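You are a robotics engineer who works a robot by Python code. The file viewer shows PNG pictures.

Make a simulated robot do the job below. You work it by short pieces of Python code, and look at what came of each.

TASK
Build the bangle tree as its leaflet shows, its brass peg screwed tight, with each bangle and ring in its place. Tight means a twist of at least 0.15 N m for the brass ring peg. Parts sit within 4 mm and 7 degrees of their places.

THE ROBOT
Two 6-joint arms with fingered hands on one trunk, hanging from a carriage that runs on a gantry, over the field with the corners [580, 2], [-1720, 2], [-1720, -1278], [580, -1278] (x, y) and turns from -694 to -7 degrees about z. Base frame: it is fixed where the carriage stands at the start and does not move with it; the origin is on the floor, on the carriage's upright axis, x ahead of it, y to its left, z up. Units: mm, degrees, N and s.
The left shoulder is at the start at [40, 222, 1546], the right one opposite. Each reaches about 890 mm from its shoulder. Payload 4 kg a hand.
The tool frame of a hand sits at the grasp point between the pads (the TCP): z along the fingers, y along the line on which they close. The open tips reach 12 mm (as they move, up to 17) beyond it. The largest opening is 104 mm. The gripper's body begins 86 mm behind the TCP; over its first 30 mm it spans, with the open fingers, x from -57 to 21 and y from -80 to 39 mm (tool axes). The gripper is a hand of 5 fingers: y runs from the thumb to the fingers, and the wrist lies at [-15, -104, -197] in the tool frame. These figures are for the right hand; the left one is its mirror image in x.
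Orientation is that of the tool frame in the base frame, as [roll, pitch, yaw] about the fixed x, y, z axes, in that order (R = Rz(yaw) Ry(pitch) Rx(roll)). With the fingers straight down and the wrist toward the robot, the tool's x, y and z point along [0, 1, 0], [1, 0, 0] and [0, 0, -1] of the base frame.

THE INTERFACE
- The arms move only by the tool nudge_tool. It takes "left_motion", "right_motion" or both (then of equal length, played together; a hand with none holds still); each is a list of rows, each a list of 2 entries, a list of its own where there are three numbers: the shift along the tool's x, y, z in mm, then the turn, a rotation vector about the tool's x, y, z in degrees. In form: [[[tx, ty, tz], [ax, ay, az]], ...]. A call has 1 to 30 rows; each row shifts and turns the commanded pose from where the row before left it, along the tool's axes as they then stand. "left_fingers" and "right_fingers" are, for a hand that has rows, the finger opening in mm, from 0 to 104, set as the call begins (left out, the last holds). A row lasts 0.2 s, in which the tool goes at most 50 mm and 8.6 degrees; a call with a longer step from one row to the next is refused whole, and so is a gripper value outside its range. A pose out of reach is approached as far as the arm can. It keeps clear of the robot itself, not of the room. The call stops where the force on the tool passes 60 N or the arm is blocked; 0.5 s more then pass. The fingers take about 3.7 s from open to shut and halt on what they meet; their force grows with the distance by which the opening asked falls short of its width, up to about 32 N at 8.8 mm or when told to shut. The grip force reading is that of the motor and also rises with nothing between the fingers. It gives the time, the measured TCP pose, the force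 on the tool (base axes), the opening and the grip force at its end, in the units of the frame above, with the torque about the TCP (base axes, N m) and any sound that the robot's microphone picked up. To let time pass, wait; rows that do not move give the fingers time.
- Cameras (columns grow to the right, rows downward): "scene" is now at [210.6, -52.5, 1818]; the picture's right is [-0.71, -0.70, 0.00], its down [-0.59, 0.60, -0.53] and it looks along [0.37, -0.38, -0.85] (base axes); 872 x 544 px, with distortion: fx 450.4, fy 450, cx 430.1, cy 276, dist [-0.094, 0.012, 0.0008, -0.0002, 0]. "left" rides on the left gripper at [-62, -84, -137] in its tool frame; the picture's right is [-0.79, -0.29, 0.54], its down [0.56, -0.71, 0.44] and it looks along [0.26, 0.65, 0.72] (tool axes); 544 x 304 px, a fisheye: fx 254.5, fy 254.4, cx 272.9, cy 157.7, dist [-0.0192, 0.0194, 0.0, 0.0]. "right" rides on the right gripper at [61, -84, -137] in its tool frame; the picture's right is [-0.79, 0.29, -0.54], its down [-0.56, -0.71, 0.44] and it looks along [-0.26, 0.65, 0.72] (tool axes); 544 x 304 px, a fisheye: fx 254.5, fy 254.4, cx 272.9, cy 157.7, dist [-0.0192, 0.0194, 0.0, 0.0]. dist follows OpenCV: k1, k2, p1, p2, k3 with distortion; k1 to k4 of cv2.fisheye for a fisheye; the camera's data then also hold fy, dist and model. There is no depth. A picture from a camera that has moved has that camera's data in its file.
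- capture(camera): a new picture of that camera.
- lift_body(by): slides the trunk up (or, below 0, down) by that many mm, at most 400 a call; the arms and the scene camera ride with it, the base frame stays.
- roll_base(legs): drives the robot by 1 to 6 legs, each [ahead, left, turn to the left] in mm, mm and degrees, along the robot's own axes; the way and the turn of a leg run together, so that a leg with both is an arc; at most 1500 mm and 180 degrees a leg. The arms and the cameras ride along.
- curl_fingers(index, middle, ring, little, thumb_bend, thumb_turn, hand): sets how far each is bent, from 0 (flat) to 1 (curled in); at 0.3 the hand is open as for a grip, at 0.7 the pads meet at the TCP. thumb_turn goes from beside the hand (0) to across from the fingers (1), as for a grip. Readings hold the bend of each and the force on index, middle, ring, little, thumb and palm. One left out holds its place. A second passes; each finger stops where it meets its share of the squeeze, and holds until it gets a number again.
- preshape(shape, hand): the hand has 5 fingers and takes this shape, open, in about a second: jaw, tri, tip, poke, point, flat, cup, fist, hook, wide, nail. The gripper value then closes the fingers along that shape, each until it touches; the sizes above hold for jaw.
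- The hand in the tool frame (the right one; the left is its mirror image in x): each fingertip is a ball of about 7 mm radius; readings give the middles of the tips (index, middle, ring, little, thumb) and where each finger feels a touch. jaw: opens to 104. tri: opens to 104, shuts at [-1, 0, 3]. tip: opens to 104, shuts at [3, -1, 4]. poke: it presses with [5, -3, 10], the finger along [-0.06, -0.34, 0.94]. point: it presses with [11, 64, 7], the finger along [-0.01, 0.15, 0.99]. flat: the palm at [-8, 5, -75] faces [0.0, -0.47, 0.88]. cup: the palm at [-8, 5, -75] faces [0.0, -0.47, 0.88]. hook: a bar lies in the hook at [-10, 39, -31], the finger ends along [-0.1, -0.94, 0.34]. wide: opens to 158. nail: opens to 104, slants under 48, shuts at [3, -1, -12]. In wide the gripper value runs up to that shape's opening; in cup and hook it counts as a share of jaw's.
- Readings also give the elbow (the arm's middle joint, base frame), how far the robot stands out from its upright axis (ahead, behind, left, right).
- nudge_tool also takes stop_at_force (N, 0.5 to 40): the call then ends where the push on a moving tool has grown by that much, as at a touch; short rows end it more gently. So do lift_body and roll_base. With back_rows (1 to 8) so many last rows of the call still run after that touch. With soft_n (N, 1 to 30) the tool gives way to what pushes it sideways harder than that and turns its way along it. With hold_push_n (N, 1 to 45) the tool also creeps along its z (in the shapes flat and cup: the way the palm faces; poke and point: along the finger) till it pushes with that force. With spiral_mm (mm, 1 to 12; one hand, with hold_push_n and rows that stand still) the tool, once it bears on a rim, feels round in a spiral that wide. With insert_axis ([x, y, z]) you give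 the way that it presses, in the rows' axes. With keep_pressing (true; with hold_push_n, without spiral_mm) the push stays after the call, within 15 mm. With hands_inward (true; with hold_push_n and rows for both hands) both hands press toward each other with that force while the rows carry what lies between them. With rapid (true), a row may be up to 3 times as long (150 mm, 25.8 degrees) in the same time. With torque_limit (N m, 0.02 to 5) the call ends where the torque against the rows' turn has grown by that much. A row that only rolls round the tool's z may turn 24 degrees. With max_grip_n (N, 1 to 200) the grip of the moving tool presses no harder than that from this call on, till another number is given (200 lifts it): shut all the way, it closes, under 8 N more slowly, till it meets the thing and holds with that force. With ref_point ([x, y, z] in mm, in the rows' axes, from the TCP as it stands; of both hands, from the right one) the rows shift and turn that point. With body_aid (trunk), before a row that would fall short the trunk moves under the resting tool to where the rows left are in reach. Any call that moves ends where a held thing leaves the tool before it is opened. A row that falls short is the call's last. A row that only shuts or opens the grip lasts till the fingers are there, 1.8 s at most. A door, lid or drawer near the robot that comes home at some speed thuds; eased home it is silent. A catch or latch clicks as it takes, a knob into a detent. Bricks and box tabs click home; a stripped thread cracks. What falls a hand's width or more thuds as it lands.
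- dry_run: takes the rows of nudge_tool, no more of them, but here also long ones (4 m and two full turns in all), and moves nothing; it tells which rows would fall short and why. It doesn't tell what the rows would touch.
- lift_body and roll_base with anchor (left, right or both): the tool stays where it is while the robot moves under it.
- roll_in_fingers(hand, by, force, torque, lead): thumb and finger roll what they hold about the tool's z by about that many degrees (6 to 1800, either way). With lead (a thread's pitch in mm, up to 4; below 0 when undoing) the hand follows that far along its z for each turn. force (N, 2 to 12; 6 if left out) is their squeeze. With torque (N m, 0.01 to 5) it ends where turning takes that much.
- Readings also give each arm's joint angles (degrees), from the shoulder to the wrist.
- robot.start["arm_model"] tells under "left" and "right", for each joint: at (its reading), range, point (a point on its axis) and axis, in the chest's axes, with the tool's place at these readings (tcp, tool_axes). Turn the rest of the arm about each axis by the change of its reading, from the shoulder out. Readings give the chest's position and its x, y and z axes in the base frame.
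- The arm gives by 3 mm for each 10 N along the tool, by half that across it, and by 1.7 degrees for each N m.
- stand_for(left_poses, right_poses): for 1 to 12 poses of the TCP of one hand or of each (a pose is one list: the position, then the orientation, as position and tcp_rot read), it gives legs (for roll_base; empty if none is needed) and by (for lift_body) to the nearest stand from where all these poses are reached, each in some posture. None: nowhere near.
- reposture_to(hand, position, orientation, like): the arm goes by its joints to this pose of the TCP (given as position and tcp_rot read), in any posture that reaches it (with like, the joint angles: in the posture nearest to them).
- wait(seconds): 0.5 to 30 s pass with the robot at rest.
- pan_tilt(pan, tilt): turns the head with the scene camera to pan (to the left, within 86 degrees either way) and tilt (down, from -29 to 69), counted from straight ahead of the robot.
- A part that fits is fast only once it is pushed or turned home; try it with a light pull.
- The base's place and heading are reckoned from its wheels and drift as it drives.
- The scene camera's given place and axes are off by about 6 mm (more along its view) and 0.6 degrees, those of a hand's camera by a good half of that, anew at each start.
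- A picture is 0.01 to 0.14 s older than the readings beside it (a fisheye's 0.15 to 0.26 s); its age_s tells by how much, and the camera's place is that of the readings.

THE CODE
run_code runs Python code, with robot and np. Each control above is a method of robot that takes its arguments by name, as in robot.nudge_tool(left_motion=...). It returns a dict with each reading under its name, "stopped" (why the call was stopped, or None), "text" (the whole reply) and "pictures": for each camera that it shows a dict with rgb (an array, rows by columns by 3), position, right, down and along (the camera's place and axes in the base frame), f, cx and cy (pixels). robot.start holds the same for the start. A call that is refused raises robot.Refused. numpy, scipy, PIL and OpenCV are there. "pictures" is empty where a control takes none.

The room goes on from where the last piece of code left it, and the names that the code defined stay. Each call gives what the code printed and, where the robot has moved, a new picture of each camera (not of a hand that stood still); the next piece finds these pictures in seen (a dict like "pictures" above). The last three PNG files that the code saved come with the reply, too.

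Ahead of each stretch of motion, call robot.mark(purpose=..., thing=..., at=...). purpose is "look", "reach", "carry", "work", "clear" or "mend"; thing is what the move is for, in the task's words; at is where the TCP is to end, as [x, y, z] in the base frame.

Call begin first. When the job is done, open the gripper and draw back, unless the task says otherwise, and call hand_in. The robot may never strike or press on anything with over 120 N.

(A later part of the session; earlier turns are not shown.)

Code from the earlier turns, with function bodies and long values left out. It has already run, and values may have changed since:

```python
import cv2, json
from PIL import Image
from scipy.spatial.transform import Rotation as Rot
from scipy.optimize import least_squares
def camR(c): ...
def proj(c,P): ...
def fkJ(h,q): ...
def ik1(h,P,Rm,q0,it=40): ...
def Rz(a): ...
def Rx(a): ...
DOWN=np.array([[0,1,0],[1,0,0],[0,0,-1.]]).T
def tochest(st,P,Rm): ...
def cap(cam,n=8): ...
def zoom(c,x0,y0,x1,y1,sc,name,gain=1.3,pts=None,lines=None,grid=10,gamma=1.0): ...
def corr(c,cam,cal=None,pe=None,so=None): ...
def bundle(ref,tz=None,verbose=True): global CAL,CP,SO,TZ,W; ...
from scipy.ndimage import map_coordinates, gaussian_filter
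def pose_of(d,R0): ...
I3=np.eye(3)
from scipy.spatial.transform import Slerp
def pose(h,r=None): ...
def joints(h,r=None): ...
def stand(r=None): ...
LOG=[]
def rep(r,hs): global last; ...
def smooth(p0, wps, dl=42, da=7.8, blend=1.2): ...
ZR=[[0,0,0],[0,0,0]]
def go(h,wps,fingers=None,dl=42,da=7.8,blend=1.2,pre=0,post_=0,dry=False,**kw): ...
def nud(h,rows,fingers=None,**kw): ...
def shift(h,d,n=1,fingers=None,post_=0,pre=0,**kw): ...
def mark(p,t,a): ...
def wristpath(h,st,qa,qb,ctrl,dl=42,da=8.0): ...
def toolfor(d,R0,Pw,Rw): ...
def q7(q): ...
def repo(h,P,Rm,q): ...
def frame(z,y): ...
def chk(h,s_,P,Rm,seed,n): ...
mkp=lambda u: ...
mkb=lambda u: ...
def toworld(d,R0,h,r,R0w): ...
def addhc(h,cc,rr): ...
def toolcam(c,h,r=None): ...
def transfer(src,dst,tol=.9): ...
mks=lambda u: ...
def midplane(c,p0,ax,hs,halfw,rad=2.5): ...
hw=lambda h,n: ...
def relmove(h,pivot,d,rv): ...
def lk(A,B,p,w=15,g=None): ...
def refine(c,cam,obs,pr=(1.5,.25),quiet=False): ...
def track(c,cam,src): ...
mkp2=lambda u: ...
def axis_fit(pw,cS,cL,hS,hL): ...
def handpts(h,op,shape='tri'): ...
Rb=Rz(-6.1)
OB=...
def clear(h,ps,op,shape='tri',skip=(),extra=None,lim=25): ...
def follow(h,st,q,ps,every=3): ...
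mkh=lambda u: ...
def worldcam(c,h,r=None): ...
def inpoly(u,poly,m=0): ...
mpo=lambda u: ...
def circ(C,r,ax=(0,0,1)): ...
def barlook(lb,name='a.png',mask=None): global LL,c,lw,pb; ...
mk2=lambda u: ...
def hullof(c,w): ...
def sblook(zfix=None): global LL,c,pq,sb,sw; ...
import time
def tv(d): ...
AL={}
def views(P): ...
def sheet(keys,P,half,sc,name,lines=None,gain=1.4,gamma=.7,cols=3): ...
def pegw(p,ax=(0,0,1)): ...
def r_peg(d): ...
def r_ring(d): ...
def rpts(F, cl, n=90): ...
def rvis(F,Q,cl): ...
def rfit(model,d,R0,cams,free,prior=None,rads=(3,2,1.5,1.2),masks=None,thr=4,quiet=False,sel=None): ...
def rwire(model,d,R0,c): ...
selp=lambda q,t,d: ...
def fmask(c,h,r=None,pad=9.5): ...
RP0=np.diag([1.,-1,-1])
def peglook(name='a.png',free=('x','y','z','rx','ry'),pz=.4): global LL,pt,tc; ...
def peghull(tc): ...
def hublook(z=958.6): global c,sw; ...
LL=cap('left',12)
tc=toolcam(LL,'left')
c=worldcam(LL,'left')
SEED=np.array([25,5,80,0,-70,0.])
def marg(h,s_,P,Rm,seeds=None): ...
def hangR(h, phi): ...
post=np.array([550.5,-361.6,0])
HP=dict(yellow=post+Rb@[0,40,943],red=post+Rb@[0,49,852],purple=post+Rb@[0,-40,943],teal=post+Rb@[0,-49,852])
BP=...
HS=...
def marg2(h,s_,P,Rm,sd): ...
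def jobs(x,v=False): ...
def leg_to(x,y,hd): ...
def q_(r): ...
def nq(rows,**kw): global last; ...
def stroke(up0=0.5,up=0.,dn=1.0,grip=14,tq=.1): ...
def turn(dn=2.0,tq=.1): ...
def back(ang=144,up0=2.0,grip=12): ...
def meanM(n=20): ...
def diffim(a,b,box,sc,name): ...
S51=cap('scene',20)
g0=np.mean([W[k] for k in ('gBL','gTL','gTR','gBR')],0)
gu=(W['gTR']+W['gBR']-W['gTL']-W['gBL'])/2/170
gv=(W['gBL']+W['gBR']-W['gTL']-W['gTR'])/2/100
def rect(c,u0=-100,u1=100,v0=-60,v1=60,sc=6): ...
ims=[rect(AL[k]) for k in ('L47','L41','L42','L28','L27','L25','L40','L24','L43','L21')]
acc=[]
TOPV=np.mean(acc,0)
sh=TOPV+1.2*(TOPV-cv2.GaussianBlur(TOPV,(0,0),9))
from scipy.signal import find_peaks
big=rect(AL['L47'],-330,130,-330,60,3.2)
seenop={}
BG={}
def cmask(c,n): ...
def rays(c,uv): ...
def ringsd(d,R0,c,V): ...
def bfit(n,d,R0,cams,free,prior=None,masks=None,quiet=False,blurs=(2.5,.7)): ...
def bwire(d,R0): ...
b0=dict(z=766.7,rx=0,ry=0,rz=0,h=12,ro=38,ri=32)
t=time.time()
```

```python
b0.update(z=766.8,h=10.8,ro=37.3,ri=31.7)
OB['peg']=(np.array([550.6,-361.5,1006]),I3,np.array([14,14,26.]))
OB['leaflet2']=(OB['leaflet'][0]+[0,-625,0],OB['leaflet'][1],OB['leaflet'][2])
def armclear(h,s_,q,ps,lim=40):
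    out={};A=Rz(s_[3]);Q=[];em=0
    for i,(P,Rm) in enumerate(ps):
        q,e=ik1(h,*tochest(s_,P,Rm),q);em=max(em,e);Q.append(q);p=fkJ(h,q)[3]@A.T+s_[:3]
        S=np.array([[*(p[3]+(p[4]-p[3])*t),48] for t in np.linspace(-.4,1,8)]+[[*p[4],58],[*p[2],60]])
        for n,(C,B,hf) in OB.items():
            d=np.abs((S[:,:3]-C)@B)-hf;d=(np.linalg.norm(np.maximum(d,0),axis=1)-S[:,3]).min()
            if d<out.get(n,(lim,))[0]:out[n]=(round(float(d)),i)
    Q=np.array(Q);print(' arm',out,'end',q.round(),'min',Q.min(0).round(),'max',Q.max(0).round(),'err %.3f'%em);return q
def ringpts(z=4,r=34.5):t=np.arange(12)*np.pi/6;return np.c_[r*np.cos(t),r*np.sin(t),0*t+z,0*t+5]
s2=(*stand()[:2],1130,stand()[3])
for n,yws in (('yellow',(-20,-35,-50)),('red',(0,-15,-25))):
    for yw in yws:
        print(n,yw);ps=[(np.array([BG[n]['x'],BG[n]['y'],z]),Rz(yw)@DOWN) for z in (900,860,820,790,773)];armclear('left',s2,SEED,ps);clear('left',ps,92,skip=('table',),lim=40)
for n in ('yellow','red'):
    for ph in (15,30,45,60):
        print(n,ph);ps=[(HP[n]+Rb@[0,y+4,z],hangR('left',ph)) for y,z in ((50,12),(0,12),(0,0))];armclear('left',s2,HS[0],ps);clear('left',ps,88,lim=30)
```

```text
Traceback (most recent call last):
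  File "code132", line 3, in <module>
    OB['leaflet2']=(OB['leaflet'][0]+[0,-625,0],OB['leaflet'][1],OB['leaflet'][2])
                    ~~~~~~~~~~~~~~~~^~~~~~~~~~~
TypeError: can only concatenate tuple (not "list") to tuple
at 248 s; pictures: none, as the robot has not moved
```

```python
OB['leaflet2']=(np.array(OB['leaflet'][0])+[0,-625,0],OB['leaflet'][1],OB['leaflet'][2])
def armclear(h,s_,q,ps,lim=40):
    out={};A=Rz(s_[3]);Q=[];em=0
    for i,(P,Rm) in enumerate(ps):
        q,e=ik1(h,*tochest(s_,P,Rm),q);em=max(em,e);Q.append(q);p=fkJ(h,q)[3]@A.T+s_[:3]
        S=np.array([[*(p[3]+(p[4]-p[3])*t),48] for t in np.linspace(-.4,1,8)]+[[*p[4],58],[*p[2],60]])
        for n,(C,B,hf) in OB.items():
            d=np.abs((S[:,:3]-C)@B)-hf;d=(np.linalg.norm(np.maximum(d,0),axis=1)-S[:,3]).min()
            if d<out.get(n,(lim,))[0]:out[n]=(round(float(d)),i)
    Q=np.array(Q);print(' arm',out,'end',q.round(),'min',Q.min(0).round(),'max',Q.max(0).round(),'err %.3f'%em);return q
def ringpts(z=4,r=34.5):t=np.arange(12)*np.pi/6;return np.c_[r*np.cos(t),r*np.sin(t),0*t+z,0*t+5]
s2=(*stand()[:2],1130,stand()[3])
for n,yws in (('yellow',(-20,-35,-50)),('red',(0,-15,-25))):
    for yw in yws:
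        print(n,yw);ps=[(np.array([BG[n]['x'],BG[n]['y'],z]),Rz(yw)@DOWN) for z in (900,860,820,790,773)];armclear('left',s2,SEED,ps);clear('left',ps,92,skip=('table',),lim=40)
for n in ('yellow','red'):
    for ph in (15,30,45,60):
        print(n,ph);ps=[(HP[n]+Rb@[0,y+4,z],hangR('left',ph)) for y,z in ((50,12),(0,12),(0,0))];armclear('left',s2,HS[0],ps);clear('left',ps,88,lim=30)
```

```text
yellow -20
 arm {} end [ 28. -11.  90. -15. -81.   6.] min [ 28. -12.  90. -17. -99.   3.] max [ 40. -11.  96. -15. -81.   6.] err 0.000
clearance 5 rows {'cup': (40.0, 4, [10.0, 57.0, -7.0])}
yellow -35
 arm {} end [ 29.  -7.  92.  -2. -84.  -7.] min [  29.   -8.   92.   -3. -102.   -7.] max [ 40.  -7.  98.  -2. -84.  -7.] err 0.000
clearance 5 rows {'cup': (39.0, 2, [10.0, 57.0, -7.0]), 'dividers': (29.9, 4, [-8.0, 54.0, -33.0])}
yellow -50
 arm {} end [ 30.  -3.  91.  11. -87. -20.] min [  30.   -3.   91.   11. -104.  -20.] max [ 41.  -3.  98.  11. -87. -16.] err 0.000
clearance 5 rows {'dividers': (20.9, 4, [-8.0, 57.0, -7.0])}
red 0
 arm {} end [ 42.  -3.  64. -20. -73.  28.] min [ 42.  -4.  64. -20. -89.  23.] max [ 52.  -3.  71. -19. -73.  28.] err 0.000
clearance 5 rows {'leaflet': (33.7, 4, [10.0, 57.0, -7.0])}
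red -15
 arm {} end [ 41.  -1.  67.  -8. -72.  12.] min [ 41.  -1.  67.  -8. -89.  10.] max [ 51.  -1.  75.  -8. -72.  12.] err 0.000
clearance 5 rows {'cup': (33.9, 4, [-11.0, 35.0, -68.0]), 'leaflet': (38.7, 4, [10.0, 57.0, -7.0])}
red -25
 arm {} end [ 42.   1.  68.   0. -73.   1.] min [ 42.   1.  68.   0. -90.   1.] max [ 51.   2.  76.   1. -73.   1.] err 0.000
clearance 5 rows {'cup': (25.6, 4, [-8.0, 54.0, -33.0])}
yellow 15
 arm {} end [ -8.  81.  74. 164. -48.   6.] min [-10.  81.  65. 164. -58.   5.] max [ -6.  84.  74. 164. -48.   7.] err 0.217
clearance 3 rows {'lbar': (2.9, 2, [44.0, 12.0, -35.0]), 'sbar': (27.6, 1, [27.0, 12.0, -35.0])}
yellow 30
 arm {} end [ -9.  85.  77. 162. -48.  27.] min [-11.  85.  68. 162. -58.  26.] max [ -6.  88.  77. 164. -48.  27.] err 0.058
clearance 3 rows {'lbar': (5.4, 2, [44.0, 12.0, -35.0]), 'sbar': (27.5, 2, [0.0, -52.0, -35.0])}
yellow 45
 arm {} end [ -3.  84.  79. 146. -54.  52.] min [ -5.  83.  69. 146. -64.  49.] max [  0.  86.  79. 149. -54.  52.] err 0.000
clearance 3 rows {'lbar': (14.4, 2, [47.0, 35.0, -68.0]), 'post': (27.6, 2, [10.0, 51.0, 4.0]), 'peg': (28.1, 1, [0.0, -51.0, 2.0]), 'sbar': (20.1, 2, [0.0, -52.0, -35.0]), 'lhub': (25.5, 2, [10.0, 51.0, 4.0])}
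yellow 60
 arm {} end [  7.  77.  78. 129. -68.  75.] min [  7.  77.  68. 129. -77.  71.] max [ 13.  79.  79. 130. -68.  75.] err 0.000
clearance 3 rows {'lbar': (3.6, 2, [10.0, 53.0, -33.0]), 'post': (23.6, 2, [10.0, 51.0, 4.0]), 'peg': (23.2, 2, [0.0, -51.0, 2.0]), 'sbar': (13.6, 2, [0.0, -52.0, -35.0]), 'lhub': (20.8, 2, [10.0, 51.0, 4.0]), 'shub': (27.6, 2, [0.0, -51.0, 2.0])}
red 15
 arm {'shelf': (20, 0)} end [  2.  65.  64. 151. -56.   8.] min [  1.  65.  53. 150. -66.   7.] max [  7.  67.  66. 153. -55.   8.] err 0.000
clearance 3 rows {'shelf': (24.0, 0, [15.0, -104.0, -197.0]), 'base': (7.2, 2, [44.0, 12.0, -35.0]), 'lbar': (25.8, 1, [27.0, 12.0, -35.0]), 'table': (22.2, 2, [47.0, 35.0, -68.0])}
red 30
 arm {'shelf': (28, 0)} end [  1.  67.  69. 142. -55.  29.] min [  0.  67.  58. 142. -65.  26.] max [  6.  69.  70. 144. -54.  29.] err 0.000
clearance 3 rows {'base': (8.7, 2, [44.0, 12.0, -35.0]), 'lbar': (25.7, 2, [0.0, -52.0, -35.0]), 'table': (18.5, 2, [47.0, 35.0, -68.0])}
red 45
 arm {} end [  4.  68.  71. 131. -61.  49.] min [  3.  68.  60. 131. -70.  45.] max [  9.  70.  72. 132. -60.  50.] err 0.000
clearance 3 rows {'base': (8.2, 2, [10.0, 53.0, -33.0]), 'lbar': (18.0, 2, [0.0, -52.0, -35.0]), 'table': (18.7, 2, [47.0, 35.0, -68.0])}
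red 60
 arm {} end [ 11.  65.  69. 119. -72.  67.] min [ 10.  65.  57. 118. -81.  62.] max [ 17.  67.  70. 121. -72.  68.] err 0.000
clearance 3 rows {'base': (1.8, 2, [10.0, 53.0, -33.0]), 'lbar': (10.9, 2, [0.0, -52.0, -35.0]), 'table': (22.9, 2, [47.0, 35.0, -68.0])}
at 248 s; pictures: none, as the robot has not moved
```

```python
P0,R0_=pose('left');Rg=Rz(-45)@DOWN;Py=np.array([514,-650.7,772.5])
wps=[(P0+[0,0,62],R0_,25),(P0+[-5,-60,75],Rz(4)@R0_),(Py+[0,0,45+156],Rg)]
ps=smooth((P0,R0_),wps);armclear('left',stand(),joints('left'),ps);clear('left',ps[3:],40,'tip',lim=40)
mark('clear','brass peg',P0+[0,0,62])
nq([ZR]*3,left_fingers=42)
mark('reach','yellow bangle',Py)
go('left',wps)
rep(robot.preshape(shape='tri',hand='left'),[])
rep(robot.lift_body(by=-156),['left']);print(stand())
def hlook(h,key,n=10):
    global LL,c,tc
    LL=cap(h,n);c=worldcam(LL,h);tc=toolcam(LL,h);AL[key]=c;return c
hlook('left','L53')
BG['yellow']=bfit('yellow',dict(b0,x=514,y=-650.7),I3,[c],['x','y'])
zoom(c,220,120,420,304,6,'a.png',lines=bwire(BG['yellow'],I3))
```

```text
arm {} end [ 32.  -5.  94.   6. -91. -15.] min [ 22.  -5.  92.   6. -98. -36.] max [ 32.  54. 104.  77. -84. -15.] err 0.000
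clearance 9 rows {'peg': (14.0, 0, [0.0, -27.0, 2.0])}
t 249.7 None [552.7, -361.7, 988.6] [179.7, 0.0, 22.0] F [-0.27, 0.22, 0.21] M [-0.03, 0.0, 0.03] open 43.4 [0.1, 0.0, 0.0, 0.1, 0.0, 0.0] []
t 252.5 stopped: None
  left [515.5, -651.2, 972.9] [-179.7, 0.0, 45.0] F [0.6, -0.3, 0.2] M [0.01, -0.04, -0.03] open 43.4 grip 0.2 [0.0, 0.1, 0.0, 0.0, 0.1, 0.1] 
   tips [[-7.3, 27.1, 3.8], [10.0, -3.6, -46.9], [25.7, -6.7, -54.5], [42.4, -10.5, -62.3], [0.7, -29.0, 3.3]] q [32.5, -4.5, 0.0, 93.7, 6.4, -91.0, -14.9]
   | left joints allow a turn about the tool's z of: [80.0, -40.0]
t 253.4 stopped: None
t 256.0 stopped: None
  left [514.8, -650.4, 818.5] [-179.8, 0.1, 44.9] F [0.2, 0.6, -0.4] M [0.04, 0.0, -0.01] open 97.5 grip 0.0 [0.1, 0.0, 0.1, 0.0, 0.0, 0.0] 
   tips [[-10.1, 55.6, 4.1], [9.8, 59.1, 4.4], [25.7, -6.7, -54.5], [42.4, -10.5, -62.3], [0.2, -58.8, 1.1]] q [32.5, -4.5, 0.0, 94.1, 6.5, -91.2, -15.0]
(-128.8, -561.7, 1140.3, np.float64(-26.65473591076119))
yellow {'x': 514.96, 'y': -650.61} rms 0.320
at 257 s; pictures: scene, right, left, a.png
```

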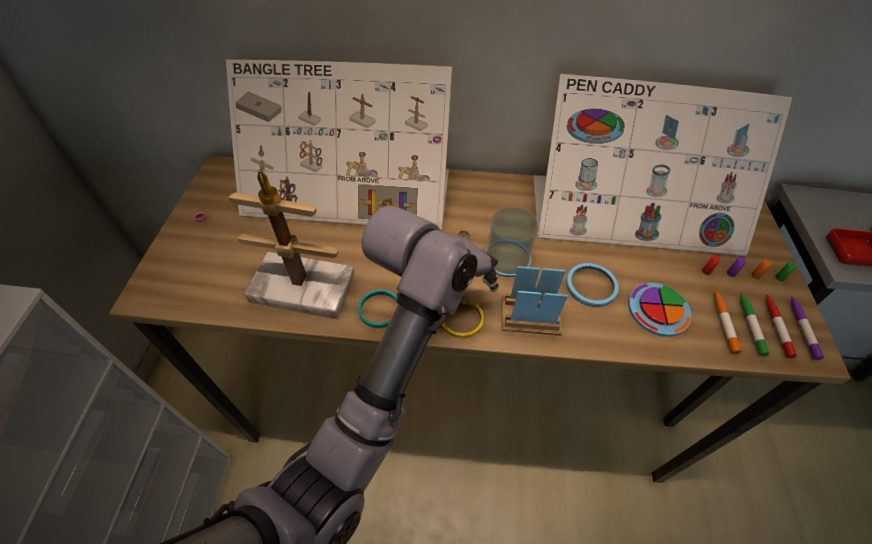

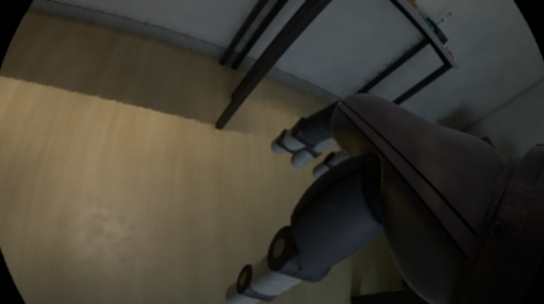

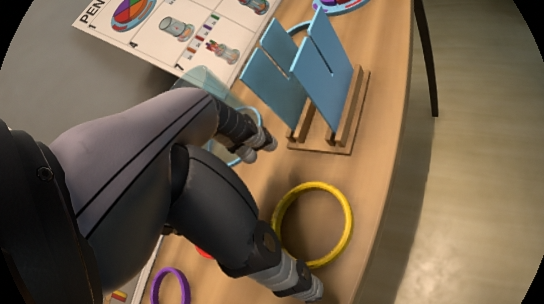

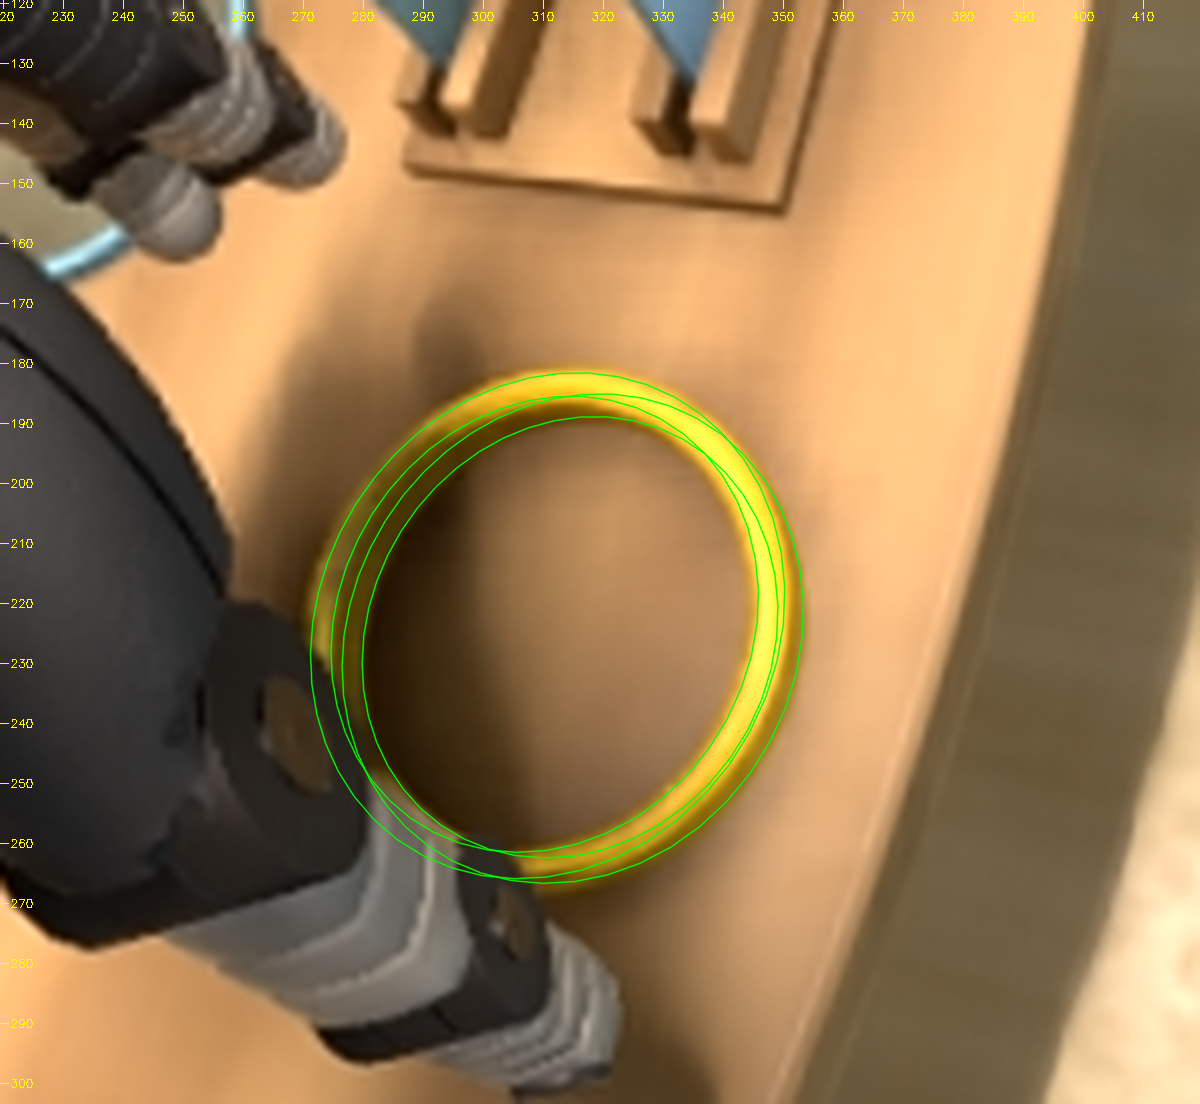

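```python
Rg=Rz(-45)@DOWN@Rx(-1.2);Py=np.array([514.8,-650.6,772.5])-Rg@[0.3,-.8,0]
go('left',[(Py+[0,0,8],Rg)],fingers=84,dl=20)
shift('left',(0,0,-12),n=8,stop_at_force=2)
hlook('left','L54');zoom(c,210,120,370,304,6,'a.png',lines=bwire(BG['yellow'],I3))
```

```text
t 260.4 stopped: None
  left [516.0, -651.7, 778.9] [178.7, 0.0, 44.9] F [0.1, -0.5, 0.0] M [0.0, 0.0, 0.01] open 84.7 grip 0.0 [0.0, 0.0, 0.1, 0.0, 0.0, 0.0] 
   tips [[-10.3, 49.1, 3.8], [9.8, 46.2, 3.8], [26.4, -7.8, -56.0], [42.4, -10.5, -62.3], [0.0, -46.6, 3.6]] q [28.5, -4.1, 0.0, 92.1, 7.3, -83.8, -16.0]
   | left joints allow a turn about the tool's z of: [100.0, -40.0]
t 262.5 stopped: stopped in row 8 (left hand): the force on the tool changed by as much as was asked; the commanded pose now lies on the row's line, as far along as the tool got
  left [515.7, -651.7, 773.2] [178.8, 0.0, 44.9] F [-1.2, -0.1, -0.2] M [0.08, 0.01, 0.0] open 85.5 grip 0.0 [0.1, 0.0, 0.0, 0.0, 0.6, 0.0] 
   tips [[-10.1, 48.8, 5.3], [10.1, 48.8, 4.1], [25.7, -6.1, -54.7], [42.4, -10.5, -62.3], [0.1, -49.8, 2.9]] q [28.2, -4.2, 0.0, 91.2, 7.2, -82.7, -16.2]
   | left_touch: [-, -, -, -, [-1.7, -54.4, 9.9]]
   | left joints allow a turn about the tool's z of: [100.0, -40.0]
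   | stopped in row 8 (left hand): the force on the tool changed by as much as was asked; the commanded pose now lies on the row's line, as far along as the tool got
at 262 s; pictures: scene, left, a.png
```

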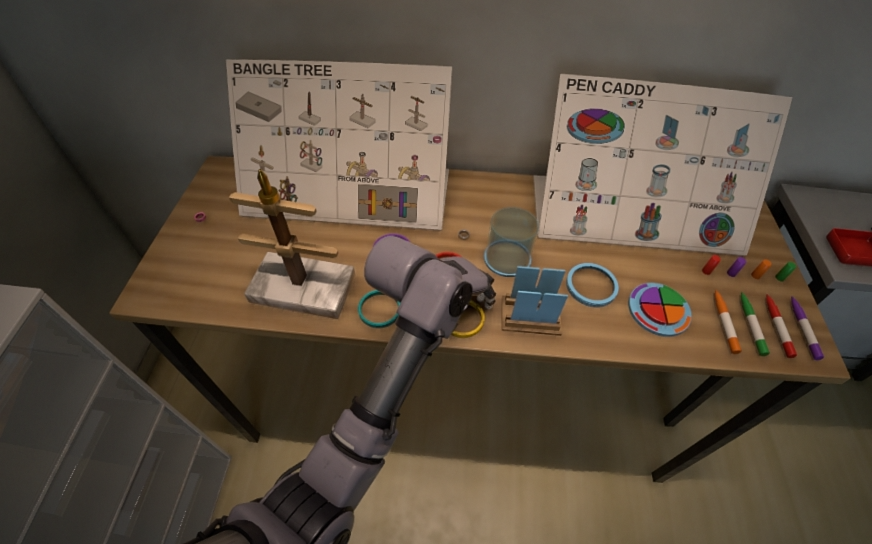

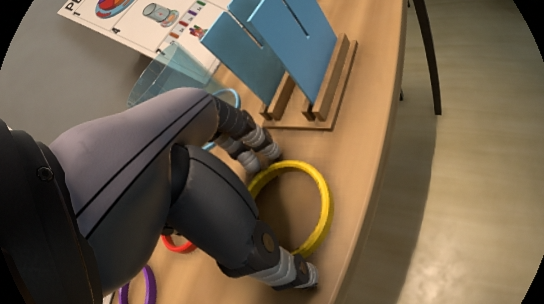

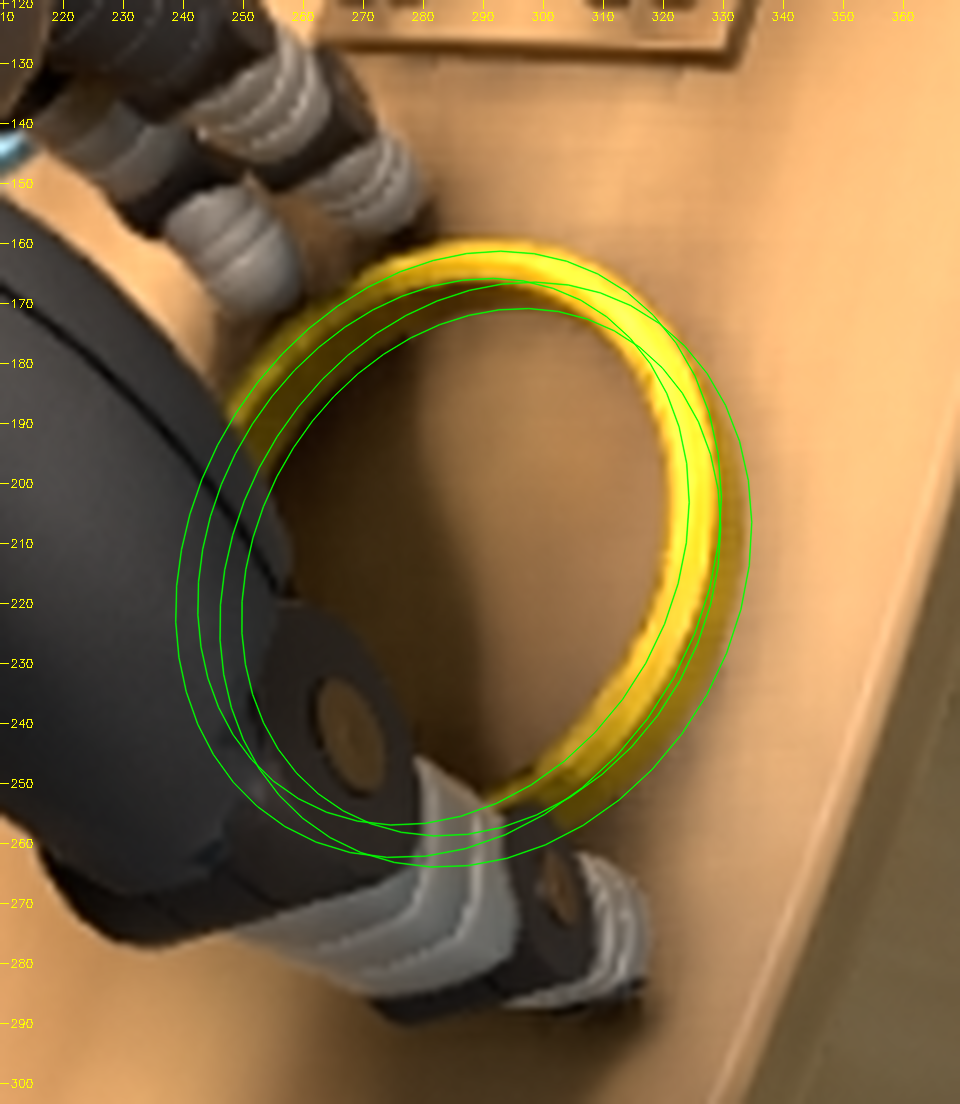

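```python
nud('left',[ZR],fingers=0,max_grip_n=8)
mark('carry','yellow bangle',HP['yellow'])
shift('left',(0,0,30),n=3,post_=2)
hlook('left','L55')
def handmask(h):
    poly=np.array([[0,0],[200,0],[235,100],[250,170],[256,200],[262,218],[275,228],[282,245],[300,250],[320,262],[322,304],[0,304]],np.float32)
    if h=='right':poly[:,0]=545.8-poly[:,0]
    M=np.ones((304,544),np.uint8);cv2.fillPoly(M,[poly.astype(np.int32)],0)
    return lambda u:M[np.clip(u[:,1],0,303).astype(int),np.clip(u[:,0],0,543).astype(int)]>0
bt=bfit('yellow',dict(b0,x=0,y=0,z=4.5),RP0,[tc],['x','y','rx','ry'],masks=[handmask('left')])
zoom(tc,210,120,370,304,6,'a.png',lines=bwire(bt,RP0))
```

```text
t 264.2 stopped: None
  left [515.4, -651.4, 773.6] [178.8, 0.0, 45.0] F [-0.1, -1.1, -0.3] M [0.02, 0.03, 0.01] open 65.5 grip 7.8 [3.9, 4.1, 0.1, 0.0, 8.3, 0.0] 
   tips [[-8.6, 39.6, 4.1], [9.6, 40.4, 4.3], [25.6, -6.7, -62.0], [42.0, -10.9, -64.1], [0.4, -43.0, 3.7]] q [28.3, -4.2, 0.0, 91.2, 7.1, -83.0, -16.1]
   | left_mean force: [-0.42, 0.44, 1.27]
   | left_touch: [[-7.9, 34.2, 4.0], [9.1, 34.9, 3.4], -, -, [1.1, -37.7, 3.2]]
   | right_mean force: [-0.01, -0.11, 0.03]
   | left joints allow a turn about the tool's z of: [100.0, -40.0]
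t 265.3 stopped: None
  left [515.7, -651.4, 802.4] [178.6, -0.1, 45.0] F [0.9, -0.3, -0.7] M [0.01, 0.01, -0.02] open 65.9 grip 8.2 [4.2, 4.0, 0.1, 0.0, 7.9, 0.0] 
   tips [[-8.6, 39.6, 4.1], [9.6, 40.4, 4.3], [26.2, -6.1, -64.8], [42.5, -8.1, -70.2], [0.4, -43.0, 3.7]] q [30.3, -4.4, 0.0, 93.9, 6.9, -87.5, -15.4]
   | left_mean force: [-0.37, -0.01, -0.1]
   | left_touch: [[-8.4, 35.7, 4.1], [8.5, 34.9, 2.6], -, -, [0.6, -36.5, 2.4]]
   | right_mean force: [-0.08, -0.5, -0.51]
   | left joints allow a turn about the tool's z of: [100.0, -40.0]
yellow {'x': 0.93, 'y': -0.26, 'rx': 1.32, 'ry': -0.97} rms 0.094
at 265 s; pictures: scene, left, a.png
```

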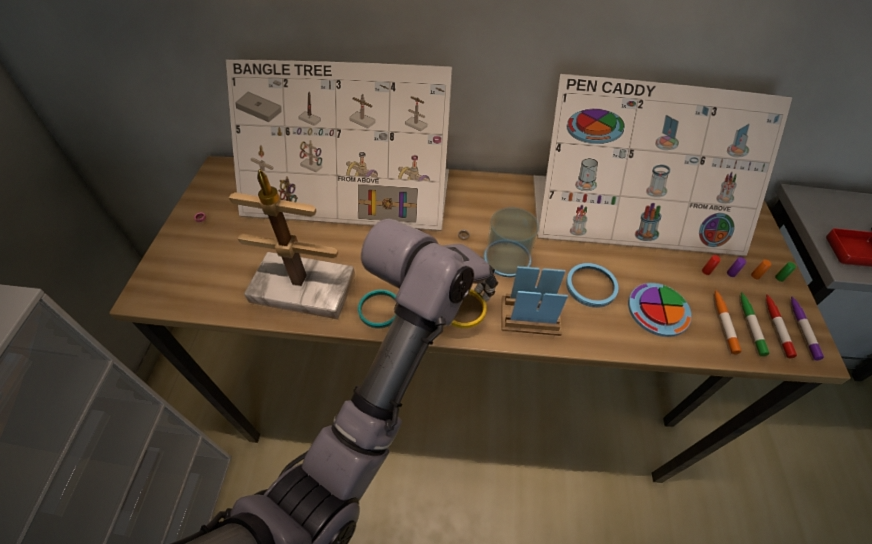

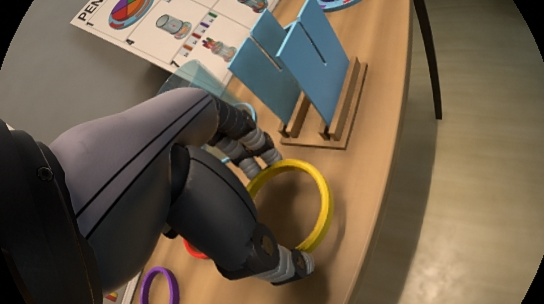

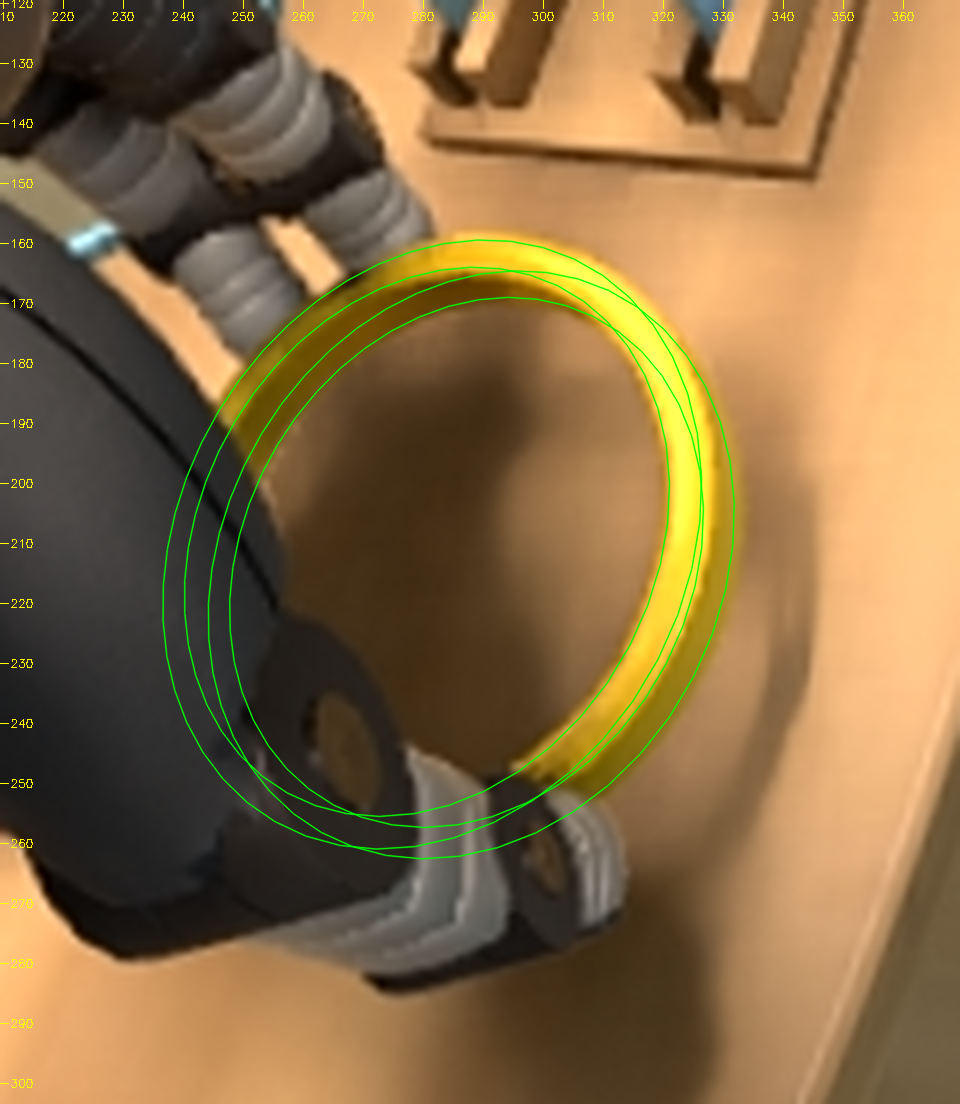

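```python
def hangpose(h,bt,C,phi,Rt=None):
    # tool pose that puts the ring's centre at C, its axis along the arm
    p,rr=pose_of(bt,RP0);A=rr@RP0.T;Rw=(Rt if Rt is not None else Rb)@Rb.T@hangR(h,phi)@A.T;return np.array(C,float)-Rw@p,Rw
def bez(pts,n=40):
    from scipy.special import comb
    pts=np.array(pts,float);k=len(pts)-1;t=np.linspace(0,1,400)[:,None];Q=sum(comb(k,i)*t**i*(1-t)**(k-i)*pts[i] for i in range(k+1))
    s_=np.r_[0,np.cumsum(np.linalg.norm(np.diff(Q,axis=0),axis=1))];return np.array([np.interp(np.linspace(0,s_[-1],n+1)[1:],s_,Q[:,j]) for j in range(3)]).T
def curve(p0,ctrl,p1,a=0,b=1,n=24):
    Q=bez([p0[0]]+list(ctrl)+[p1[0]],n);sl=Slerp([0,1],Rot.from_matrix([p0[1],p1[1]]))
    return [(q,sl(np.clip(((i+1)/n-a)/(b-a),0,1)).as_matrix()) for i,q in enumerate(Q)]
p0=pose('left');p1=hangpose('left',bt,post+Rb@[0,86,955],45)
wps=curve(p0,[(500,-630,900),(380,-480,940),(400,-230,955)],p1,0.05,.9)
ps=smooth(p0,wps);armclear('left',stand(),joints('left'),ps,60);clear('left',ps,72,lim=60,extra=ringpts());go('left',wps,dry=True)
```

```text
arm {} end [ -1.  83.  71. 146. -62.  49.] min [ -46.   -4.   68.    8. -103.  -14.] max [ 31. 113. 125. 164. -14.  59.] err 0.449
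clearance 18 rows {'table': (44.1, 0, [0.0, -43.0, 2.0]), 'cup': (50.2, 0, [10.0, 49.0, -33.0]), 'dividers': (33.0, 0, [-8.0, 49.0, -33.0]), 'sbar': (14.1, 15, [-30.0, 17.0, 4.0]), 'lbar': (25.3, 16, [10.0, 48.0, -7.0]), 'peg': (34.9, 10, [-11.0, 35.0, -68.0]), 'shub': (35.7, 10, [-11.0, 35.0, -68.0]), 'post': (34.8, 8, [47.0, 35.0, -68.0]), 'lhub': (46.7, 8, [47.0, 35.0, -68.0])}
18 left hand would fall short: row 9, 10, 11, 12, 13, 14 (row 9: the arm can't take that pose from this posture; short by 19.0 mm and 5.0 degrees; another posture of the arm reaches the last pose; with body_aid the robot looks for a place from which the rows are in reach)
left fingertips at the last pose, as now bent (base frame): [[595.0, -279.0, 933.0], [582.0, -277.0, 920.0], [546.0, -205.0, 942.0], [533.0, -198.0, 933.0], [531.0, -273.0, 986.0]]
at 265 s; pictures: scene
```

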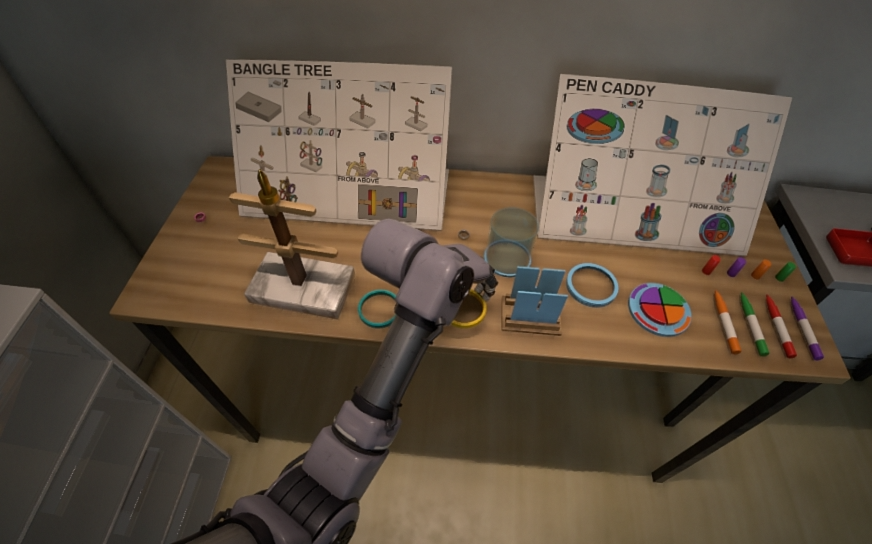

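```python
def fkw(h,s_,q):
    p,rr,_,ps=fkJ(h,q);A=Rz(s_[3]);return A@p+s_[:3],A@rr
def mind(S,P,Rm,skip=()):
    Q=S[:,:3]@Rm.T+P;m=1e9
    for n,(C,A,hf) in OB.items():
        if n in skip:continue
        d=np.abs((Q-C)@A)-hf;m=min(m,(np.linalg.norm(np.maximum(d,0),axis=1)+np.minimum(d.max(1),0)-S[:,3]).min())
    return m
def plan(h,p0,p1,q0,seed,op=72,shape='tri',extra=None,want=40,s_=None,n=22,skip=()):
    s_=s_ or stand();qa,_=ik1(h,*tochest(s_,*p0),q0);qb,e=ik1(h,*tochest(s_,*p1),seed);assert e<2e-3,(qb,e)
    S=handpts(h,op,shape);S=S if extra is None else np.r_[S,extra];t=np.linspace(0,1,n+1)[:,None];da,db=mind(S,*p0,skip),mind(S,*p1,skip)
    def path(x):
        Q=(1-t)**3*qa+3*t*(1-t)**2*(qa+(qb-qa)/3+x[:6])+3*t*t*(1-t)*(qb-(qb-qa)/3+x[6:])+t**3*qb;return Q,[fkw(h,s_,q) for q in Q]
    def res(x):
        Q,ps=path(x);P=np.array([p[0] for p in ps]);Rs=np.array([p[1] for p in ps]);d=np.array([mind(S,*p,skip) for p in ps])
        w=np.minimum(want,np.minimum(da+.5*np.linalg.norm(P-P[0],axis=1),db+.5*np.linalg.norm(P-P[-1],axis=1)))
        lim=np.maximum(0,np.c_[-7-Q[:,1],Q[:,1]-88,Q[:,2]-135,25-Q[:,2],np.abs(Q[:,3])-155,-110-Q[:,4],Q[:,4]+30])
        return np.r_[np.diff(P,axis=0).ravel()/30,np.diff(Rs,axis=0).ravel()*6,np.diff(Q,axis=0).ravel()/12,np.maximum(0,w-d)/3,lim.ravel()]
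    o=least_squares(res,np.zeros(12),diff_step=None,max_nfev=25);Q,ps=path(o.x);ps[-1]=p1
    sm=smooth(p0,ps[1:]);armclear(h,s_,qa,sm,45);clear(h,sm,op,shape,lim=45,extra=extra,skip=skip);print(np.array([p[0] for p in ps[::3]]).round().tolist());return ps[1:]
p1=hangpose('left',bt,post+Rb@[0,88,955],48)
t=time.time();wps=plan('left',p0,p1,joints('left'),HS[0],extra=ringpts());print(time.time()-t);go('left',wps,dry=True)
```

```text
arm {'lbar': (-21, 5), 'sbar': (8, 3), 'post': (-28, 5), 'peg': (35, 4), 'lhub': (-31, 5), 'shub': (18, 4), 'base': (33, 7)} end [  2.  82.  70. 141. -65.  54.] min [  2.  -1.  70.  11. -87. -13.] max [ 29.  82.  93. 141. -65.  54.] err 0.000
clearance 17 rows {'table': (-32.3, 8, [30.0, 35.0, -68.0]), 'dividers': (38.3, 0, [-8.0, 49.0, -33.0]), 'lbar': (-18.8, 5, [15.0, -104.0, -197.0]), 'sbar': (8.9, 15, [-30.0, -17.0, 4.0]), 'base': (-28.0, 6, [10.0, 5.0, -90.0]), 'post': (-24.9, 5, [15.0, -104.0, -197.0]), 'lhub': (-27.9, 5, [15.0, -104.0, -197.0]), 'shub': (21.0, 4, [15.0, -104.0, -197.0]), 'peg': (38.2, 4, [15.0, -104.0, -197.0])}
[[516.0, -651.0, 802.0], [517.0, -606.0, 752.0], [512.0, -551.0, 721.0], [506.0, -489.0, 714.0], [504.0, -427.0, 732.0], [511.0, -368.0, 775.0], [528.0, -318.0, 840.0], [552.0, -279.0, 924.0]]
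1.632871389389038
17 every row is in reach
left fingertips at the last pose, as now bent (base frame): [[594.0, -277.0, 931.0], [580.0, -275.0, 919.0], [545.0, -202.0, 943.0], [532.0, -196.0, 935.0], [533.0, -271.0, 987.0]]
at 265 s; pictures: scene
```

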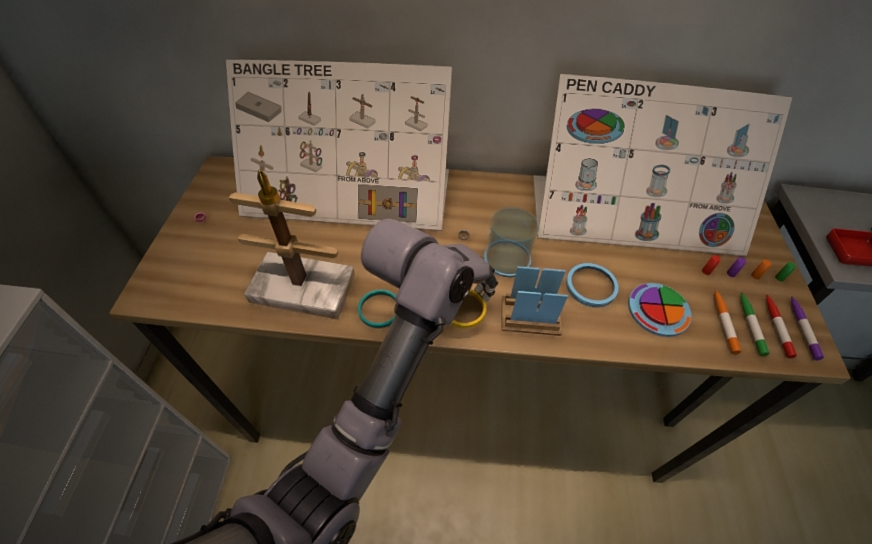

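```python
OB['table']=(np.array([685.,-667,462]),I3,np.array([226,648,300.]))
def plan(h,p0,p1,q0,seed,ctrl,op=72,shape='tri',extra=None,want=40,s_=None,n=22,skip=(),q2max=88):
    s_=s_ or stand();qa,_=ik1(h,*tochest(s_,*p0),q0);qb,e=ik1(h,*tochest(s_,*p1),seed);assert e<2e-3,(qb,e)
    S=handpts(h,op,shape);S=S if extra is None else np.r_[S,extra];t=np.linspace(0,1,n+1)[:,None];da,db=mind(S,*p0,skip),mind(S,*p1,skip);G=bez([p0[0]]+list(ctrl)+[p1[0]],n)
    def path(x):
        Q=qa+(qb-qa)*t+4*t*(1-t)**3*x[:6]+6*t*t*(1-t)**2*x[6:12]+4*t**3*(1-t)*x[12:];return Q,[fkw(h,s_,q) for q in Q]
    def res(x,g):
        Q,ps=path(x);P=np.array([p[0] for p in ps]);Rs=np.array([p[1] for p in ps])
        lim=np.maximum(0,np.c_[-7-Q[:,1],Q[:,1]-q2max,Q[:,2]-135,25-Q[:,2],np.abs(Q[:,3])-155,-110-Q[:,4],Q[:,4]+30])
        r=np.r_[np.diff(P,axis=0).ravel()/30,np.diff(Rs,axis=0).ravel()*6,np.diff(Q,axis=0).ravel()/12,lim.ravel()]
        if g:return np.r_[r,(P[1:]-G).ravel()/10]
        d=np.array([mind(S,*p,skip) for p in ps]);w=np.minimum(want,np.minimum(da+.3*np.linalg.norm(P-P[0],axis=1),db+.3*np.linalg.norm(P-P[-1],axis=1)))
        return np.r_[r,np.maximum(0,w-d)/3]
    o=least_squares(res,np.ones(18)*3,args=(1,),max_nfev=25);o=least_squares(res,o.x,args=(0,),max_nfev=30);Q,ps=path(o.x);ps[-1]=p1
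    sm=smooth(p0,ps[1:],20,4);armclear(h,s_,qa,sm,45);clear(h,sm,op,shape,lim=45,extra=extra,skip=skip);print(np.array([p[0] for p in ps[::3]]).round().tolist());return ps[1:]
p1=hangpose('left',bt,post+Rb@[0,95,955],48)
t=time.time();wps=plan('left',p0,p1,joints('left'),HS[0],[(500,-630,880),(360,-480,900),(400,-230,945)],extra=ringpts());print(time.time()-t);go('left',wps,dry=True)
```

```text
arm {'peg': (37, 14)} end [  3.  81.  69. 140. -66.  54.] min [  3.  -3.  64.   9. -98. -14.] max [ 30.  84. 119. 140. -66.  54.] err 0.000
clearance 37 rows {'table': (31.4, 0, [0.0, -43.0, 2.0]), 'dividers': (31.4, 0, [-8.0, 49.0, -33.0]), 'lbar': (31.0, 35, [10.0, 43.0, 4.0]), 'peg': (39.7, 14, [15.0, -104.0, -197.0]), 'lhub': (40.0, 21, [-11.0, 35.0, -68.0]), 'post': (39.4, 21, [-11.0, 35.0, -68.0]), 'sbar': (26.1, 36, [-17.0, -30.0, 4.0])}
[[516.0, -651.0, 802.0], [472.0, -590.0, 826.0], [432.0, -526.0, 844.0], [393.0, -461.0, 850.0], [396.0, -385.0, 870.0], [436.0, -308.0, 911.0], [481.0, -247.0, 947.0], [537.0, -242.0, 955.0]]
3.064415454864502
20 every row is in reach
left fingertips at the last pose, as now bent (base frame): [[595.0, -270.0, 931.0], [581.0, -268.0, 919.0], [546.0, -195.0, 943.0], [532.0, -189.0, 935.0], [533.0, -264.0, 987.0]]
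at 265 s; pictures: scene
```

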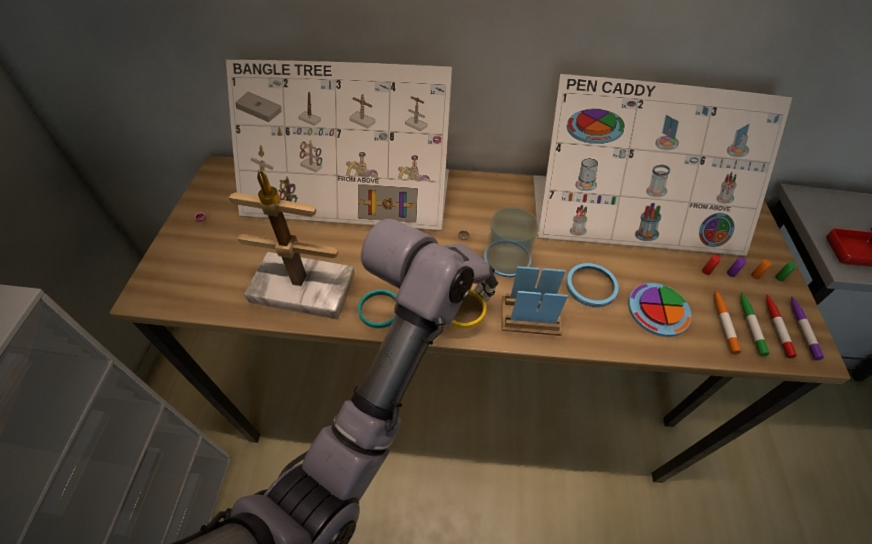

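```python
Sx=corr(cap('scene',6),'scene')
def armS(h,s_,q):
    A=Rz(s_[3]);_,_,J,p=fkJ(h,q);p=p@A.T+s_[:3];ax=J[3:].T@A.T;sg=1 if h=='left' else -1
    S=[[*(p[3]+(p[4]-p[3])*t),48] for t in np.linspace(-.4,1,8)]+[[*p[2],60]]
    S+=[[*(p[4]-sg*ax[4]*d),52] for d in (-30,0,30,60)]+[[*(p[5]+ax[5]*d),48] for d in (0,40,70)]
    return np.array(S),p,ax
S_,p_,ax_=armS('left',stand(),joints('left'));print(p_,ax_)
zoom(Sx,280,180,540,440,4,'a.png',lines=[circ(x[:3],x[3],(x[:3]-Sx['position'])/np.linalg.norm(x[:3]-Sx['position'])) for x in S_[9:]]+[[p_[4]-60*ax_[4],p_[4]+60*ax_[4]],[p_[5]-60*ax_[5],p_[5]+60*ax_[5]]],pts=p_[3:],grid=20)
c49=corr(S51,'scene');S_,p_,ax_=armS('left',(-129.7,-561.5,1296,-26.65),np.array([30,47,82,77,-95.4,-55.3]))
zoom(c49,100,110,360,370,4,'b.png',lines=[circ(x[:3],x[3],(x[:3]-c49['position'])/np.linalg.norm(x[:3]-c49['position'])) for x in S_[9:]]+[[p_[4]-60*ax_[4],p_[4]+60*ax_[4]],[p_[5]-60*ax_[5],p_[5]+60*ax_[5]]],pts=p_[3:],grid=20)
```

```text
[[ -24.78 -443.84 1140.3 ]
 [   6.89 -380.74 1140.3 ]
 [ 173.07 -493.7   859.38]
 [ 260.48 -539.62  889.93]
 [ 449.69 -564.7   997.67]
 [ 473.74 -588.81  954.4 ]] [[-0.45 -0.89  0.  ]
 [ 0.77 -0.39  0.5 ]
 [-0.48 -0.87  0.07]
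 [-0.74  0.37 -0.56]
 [-0.53 -0.83  0.16]
 [-0.44  0.44  0.79]]
at 265 s; pictures: a.png, b.png
```

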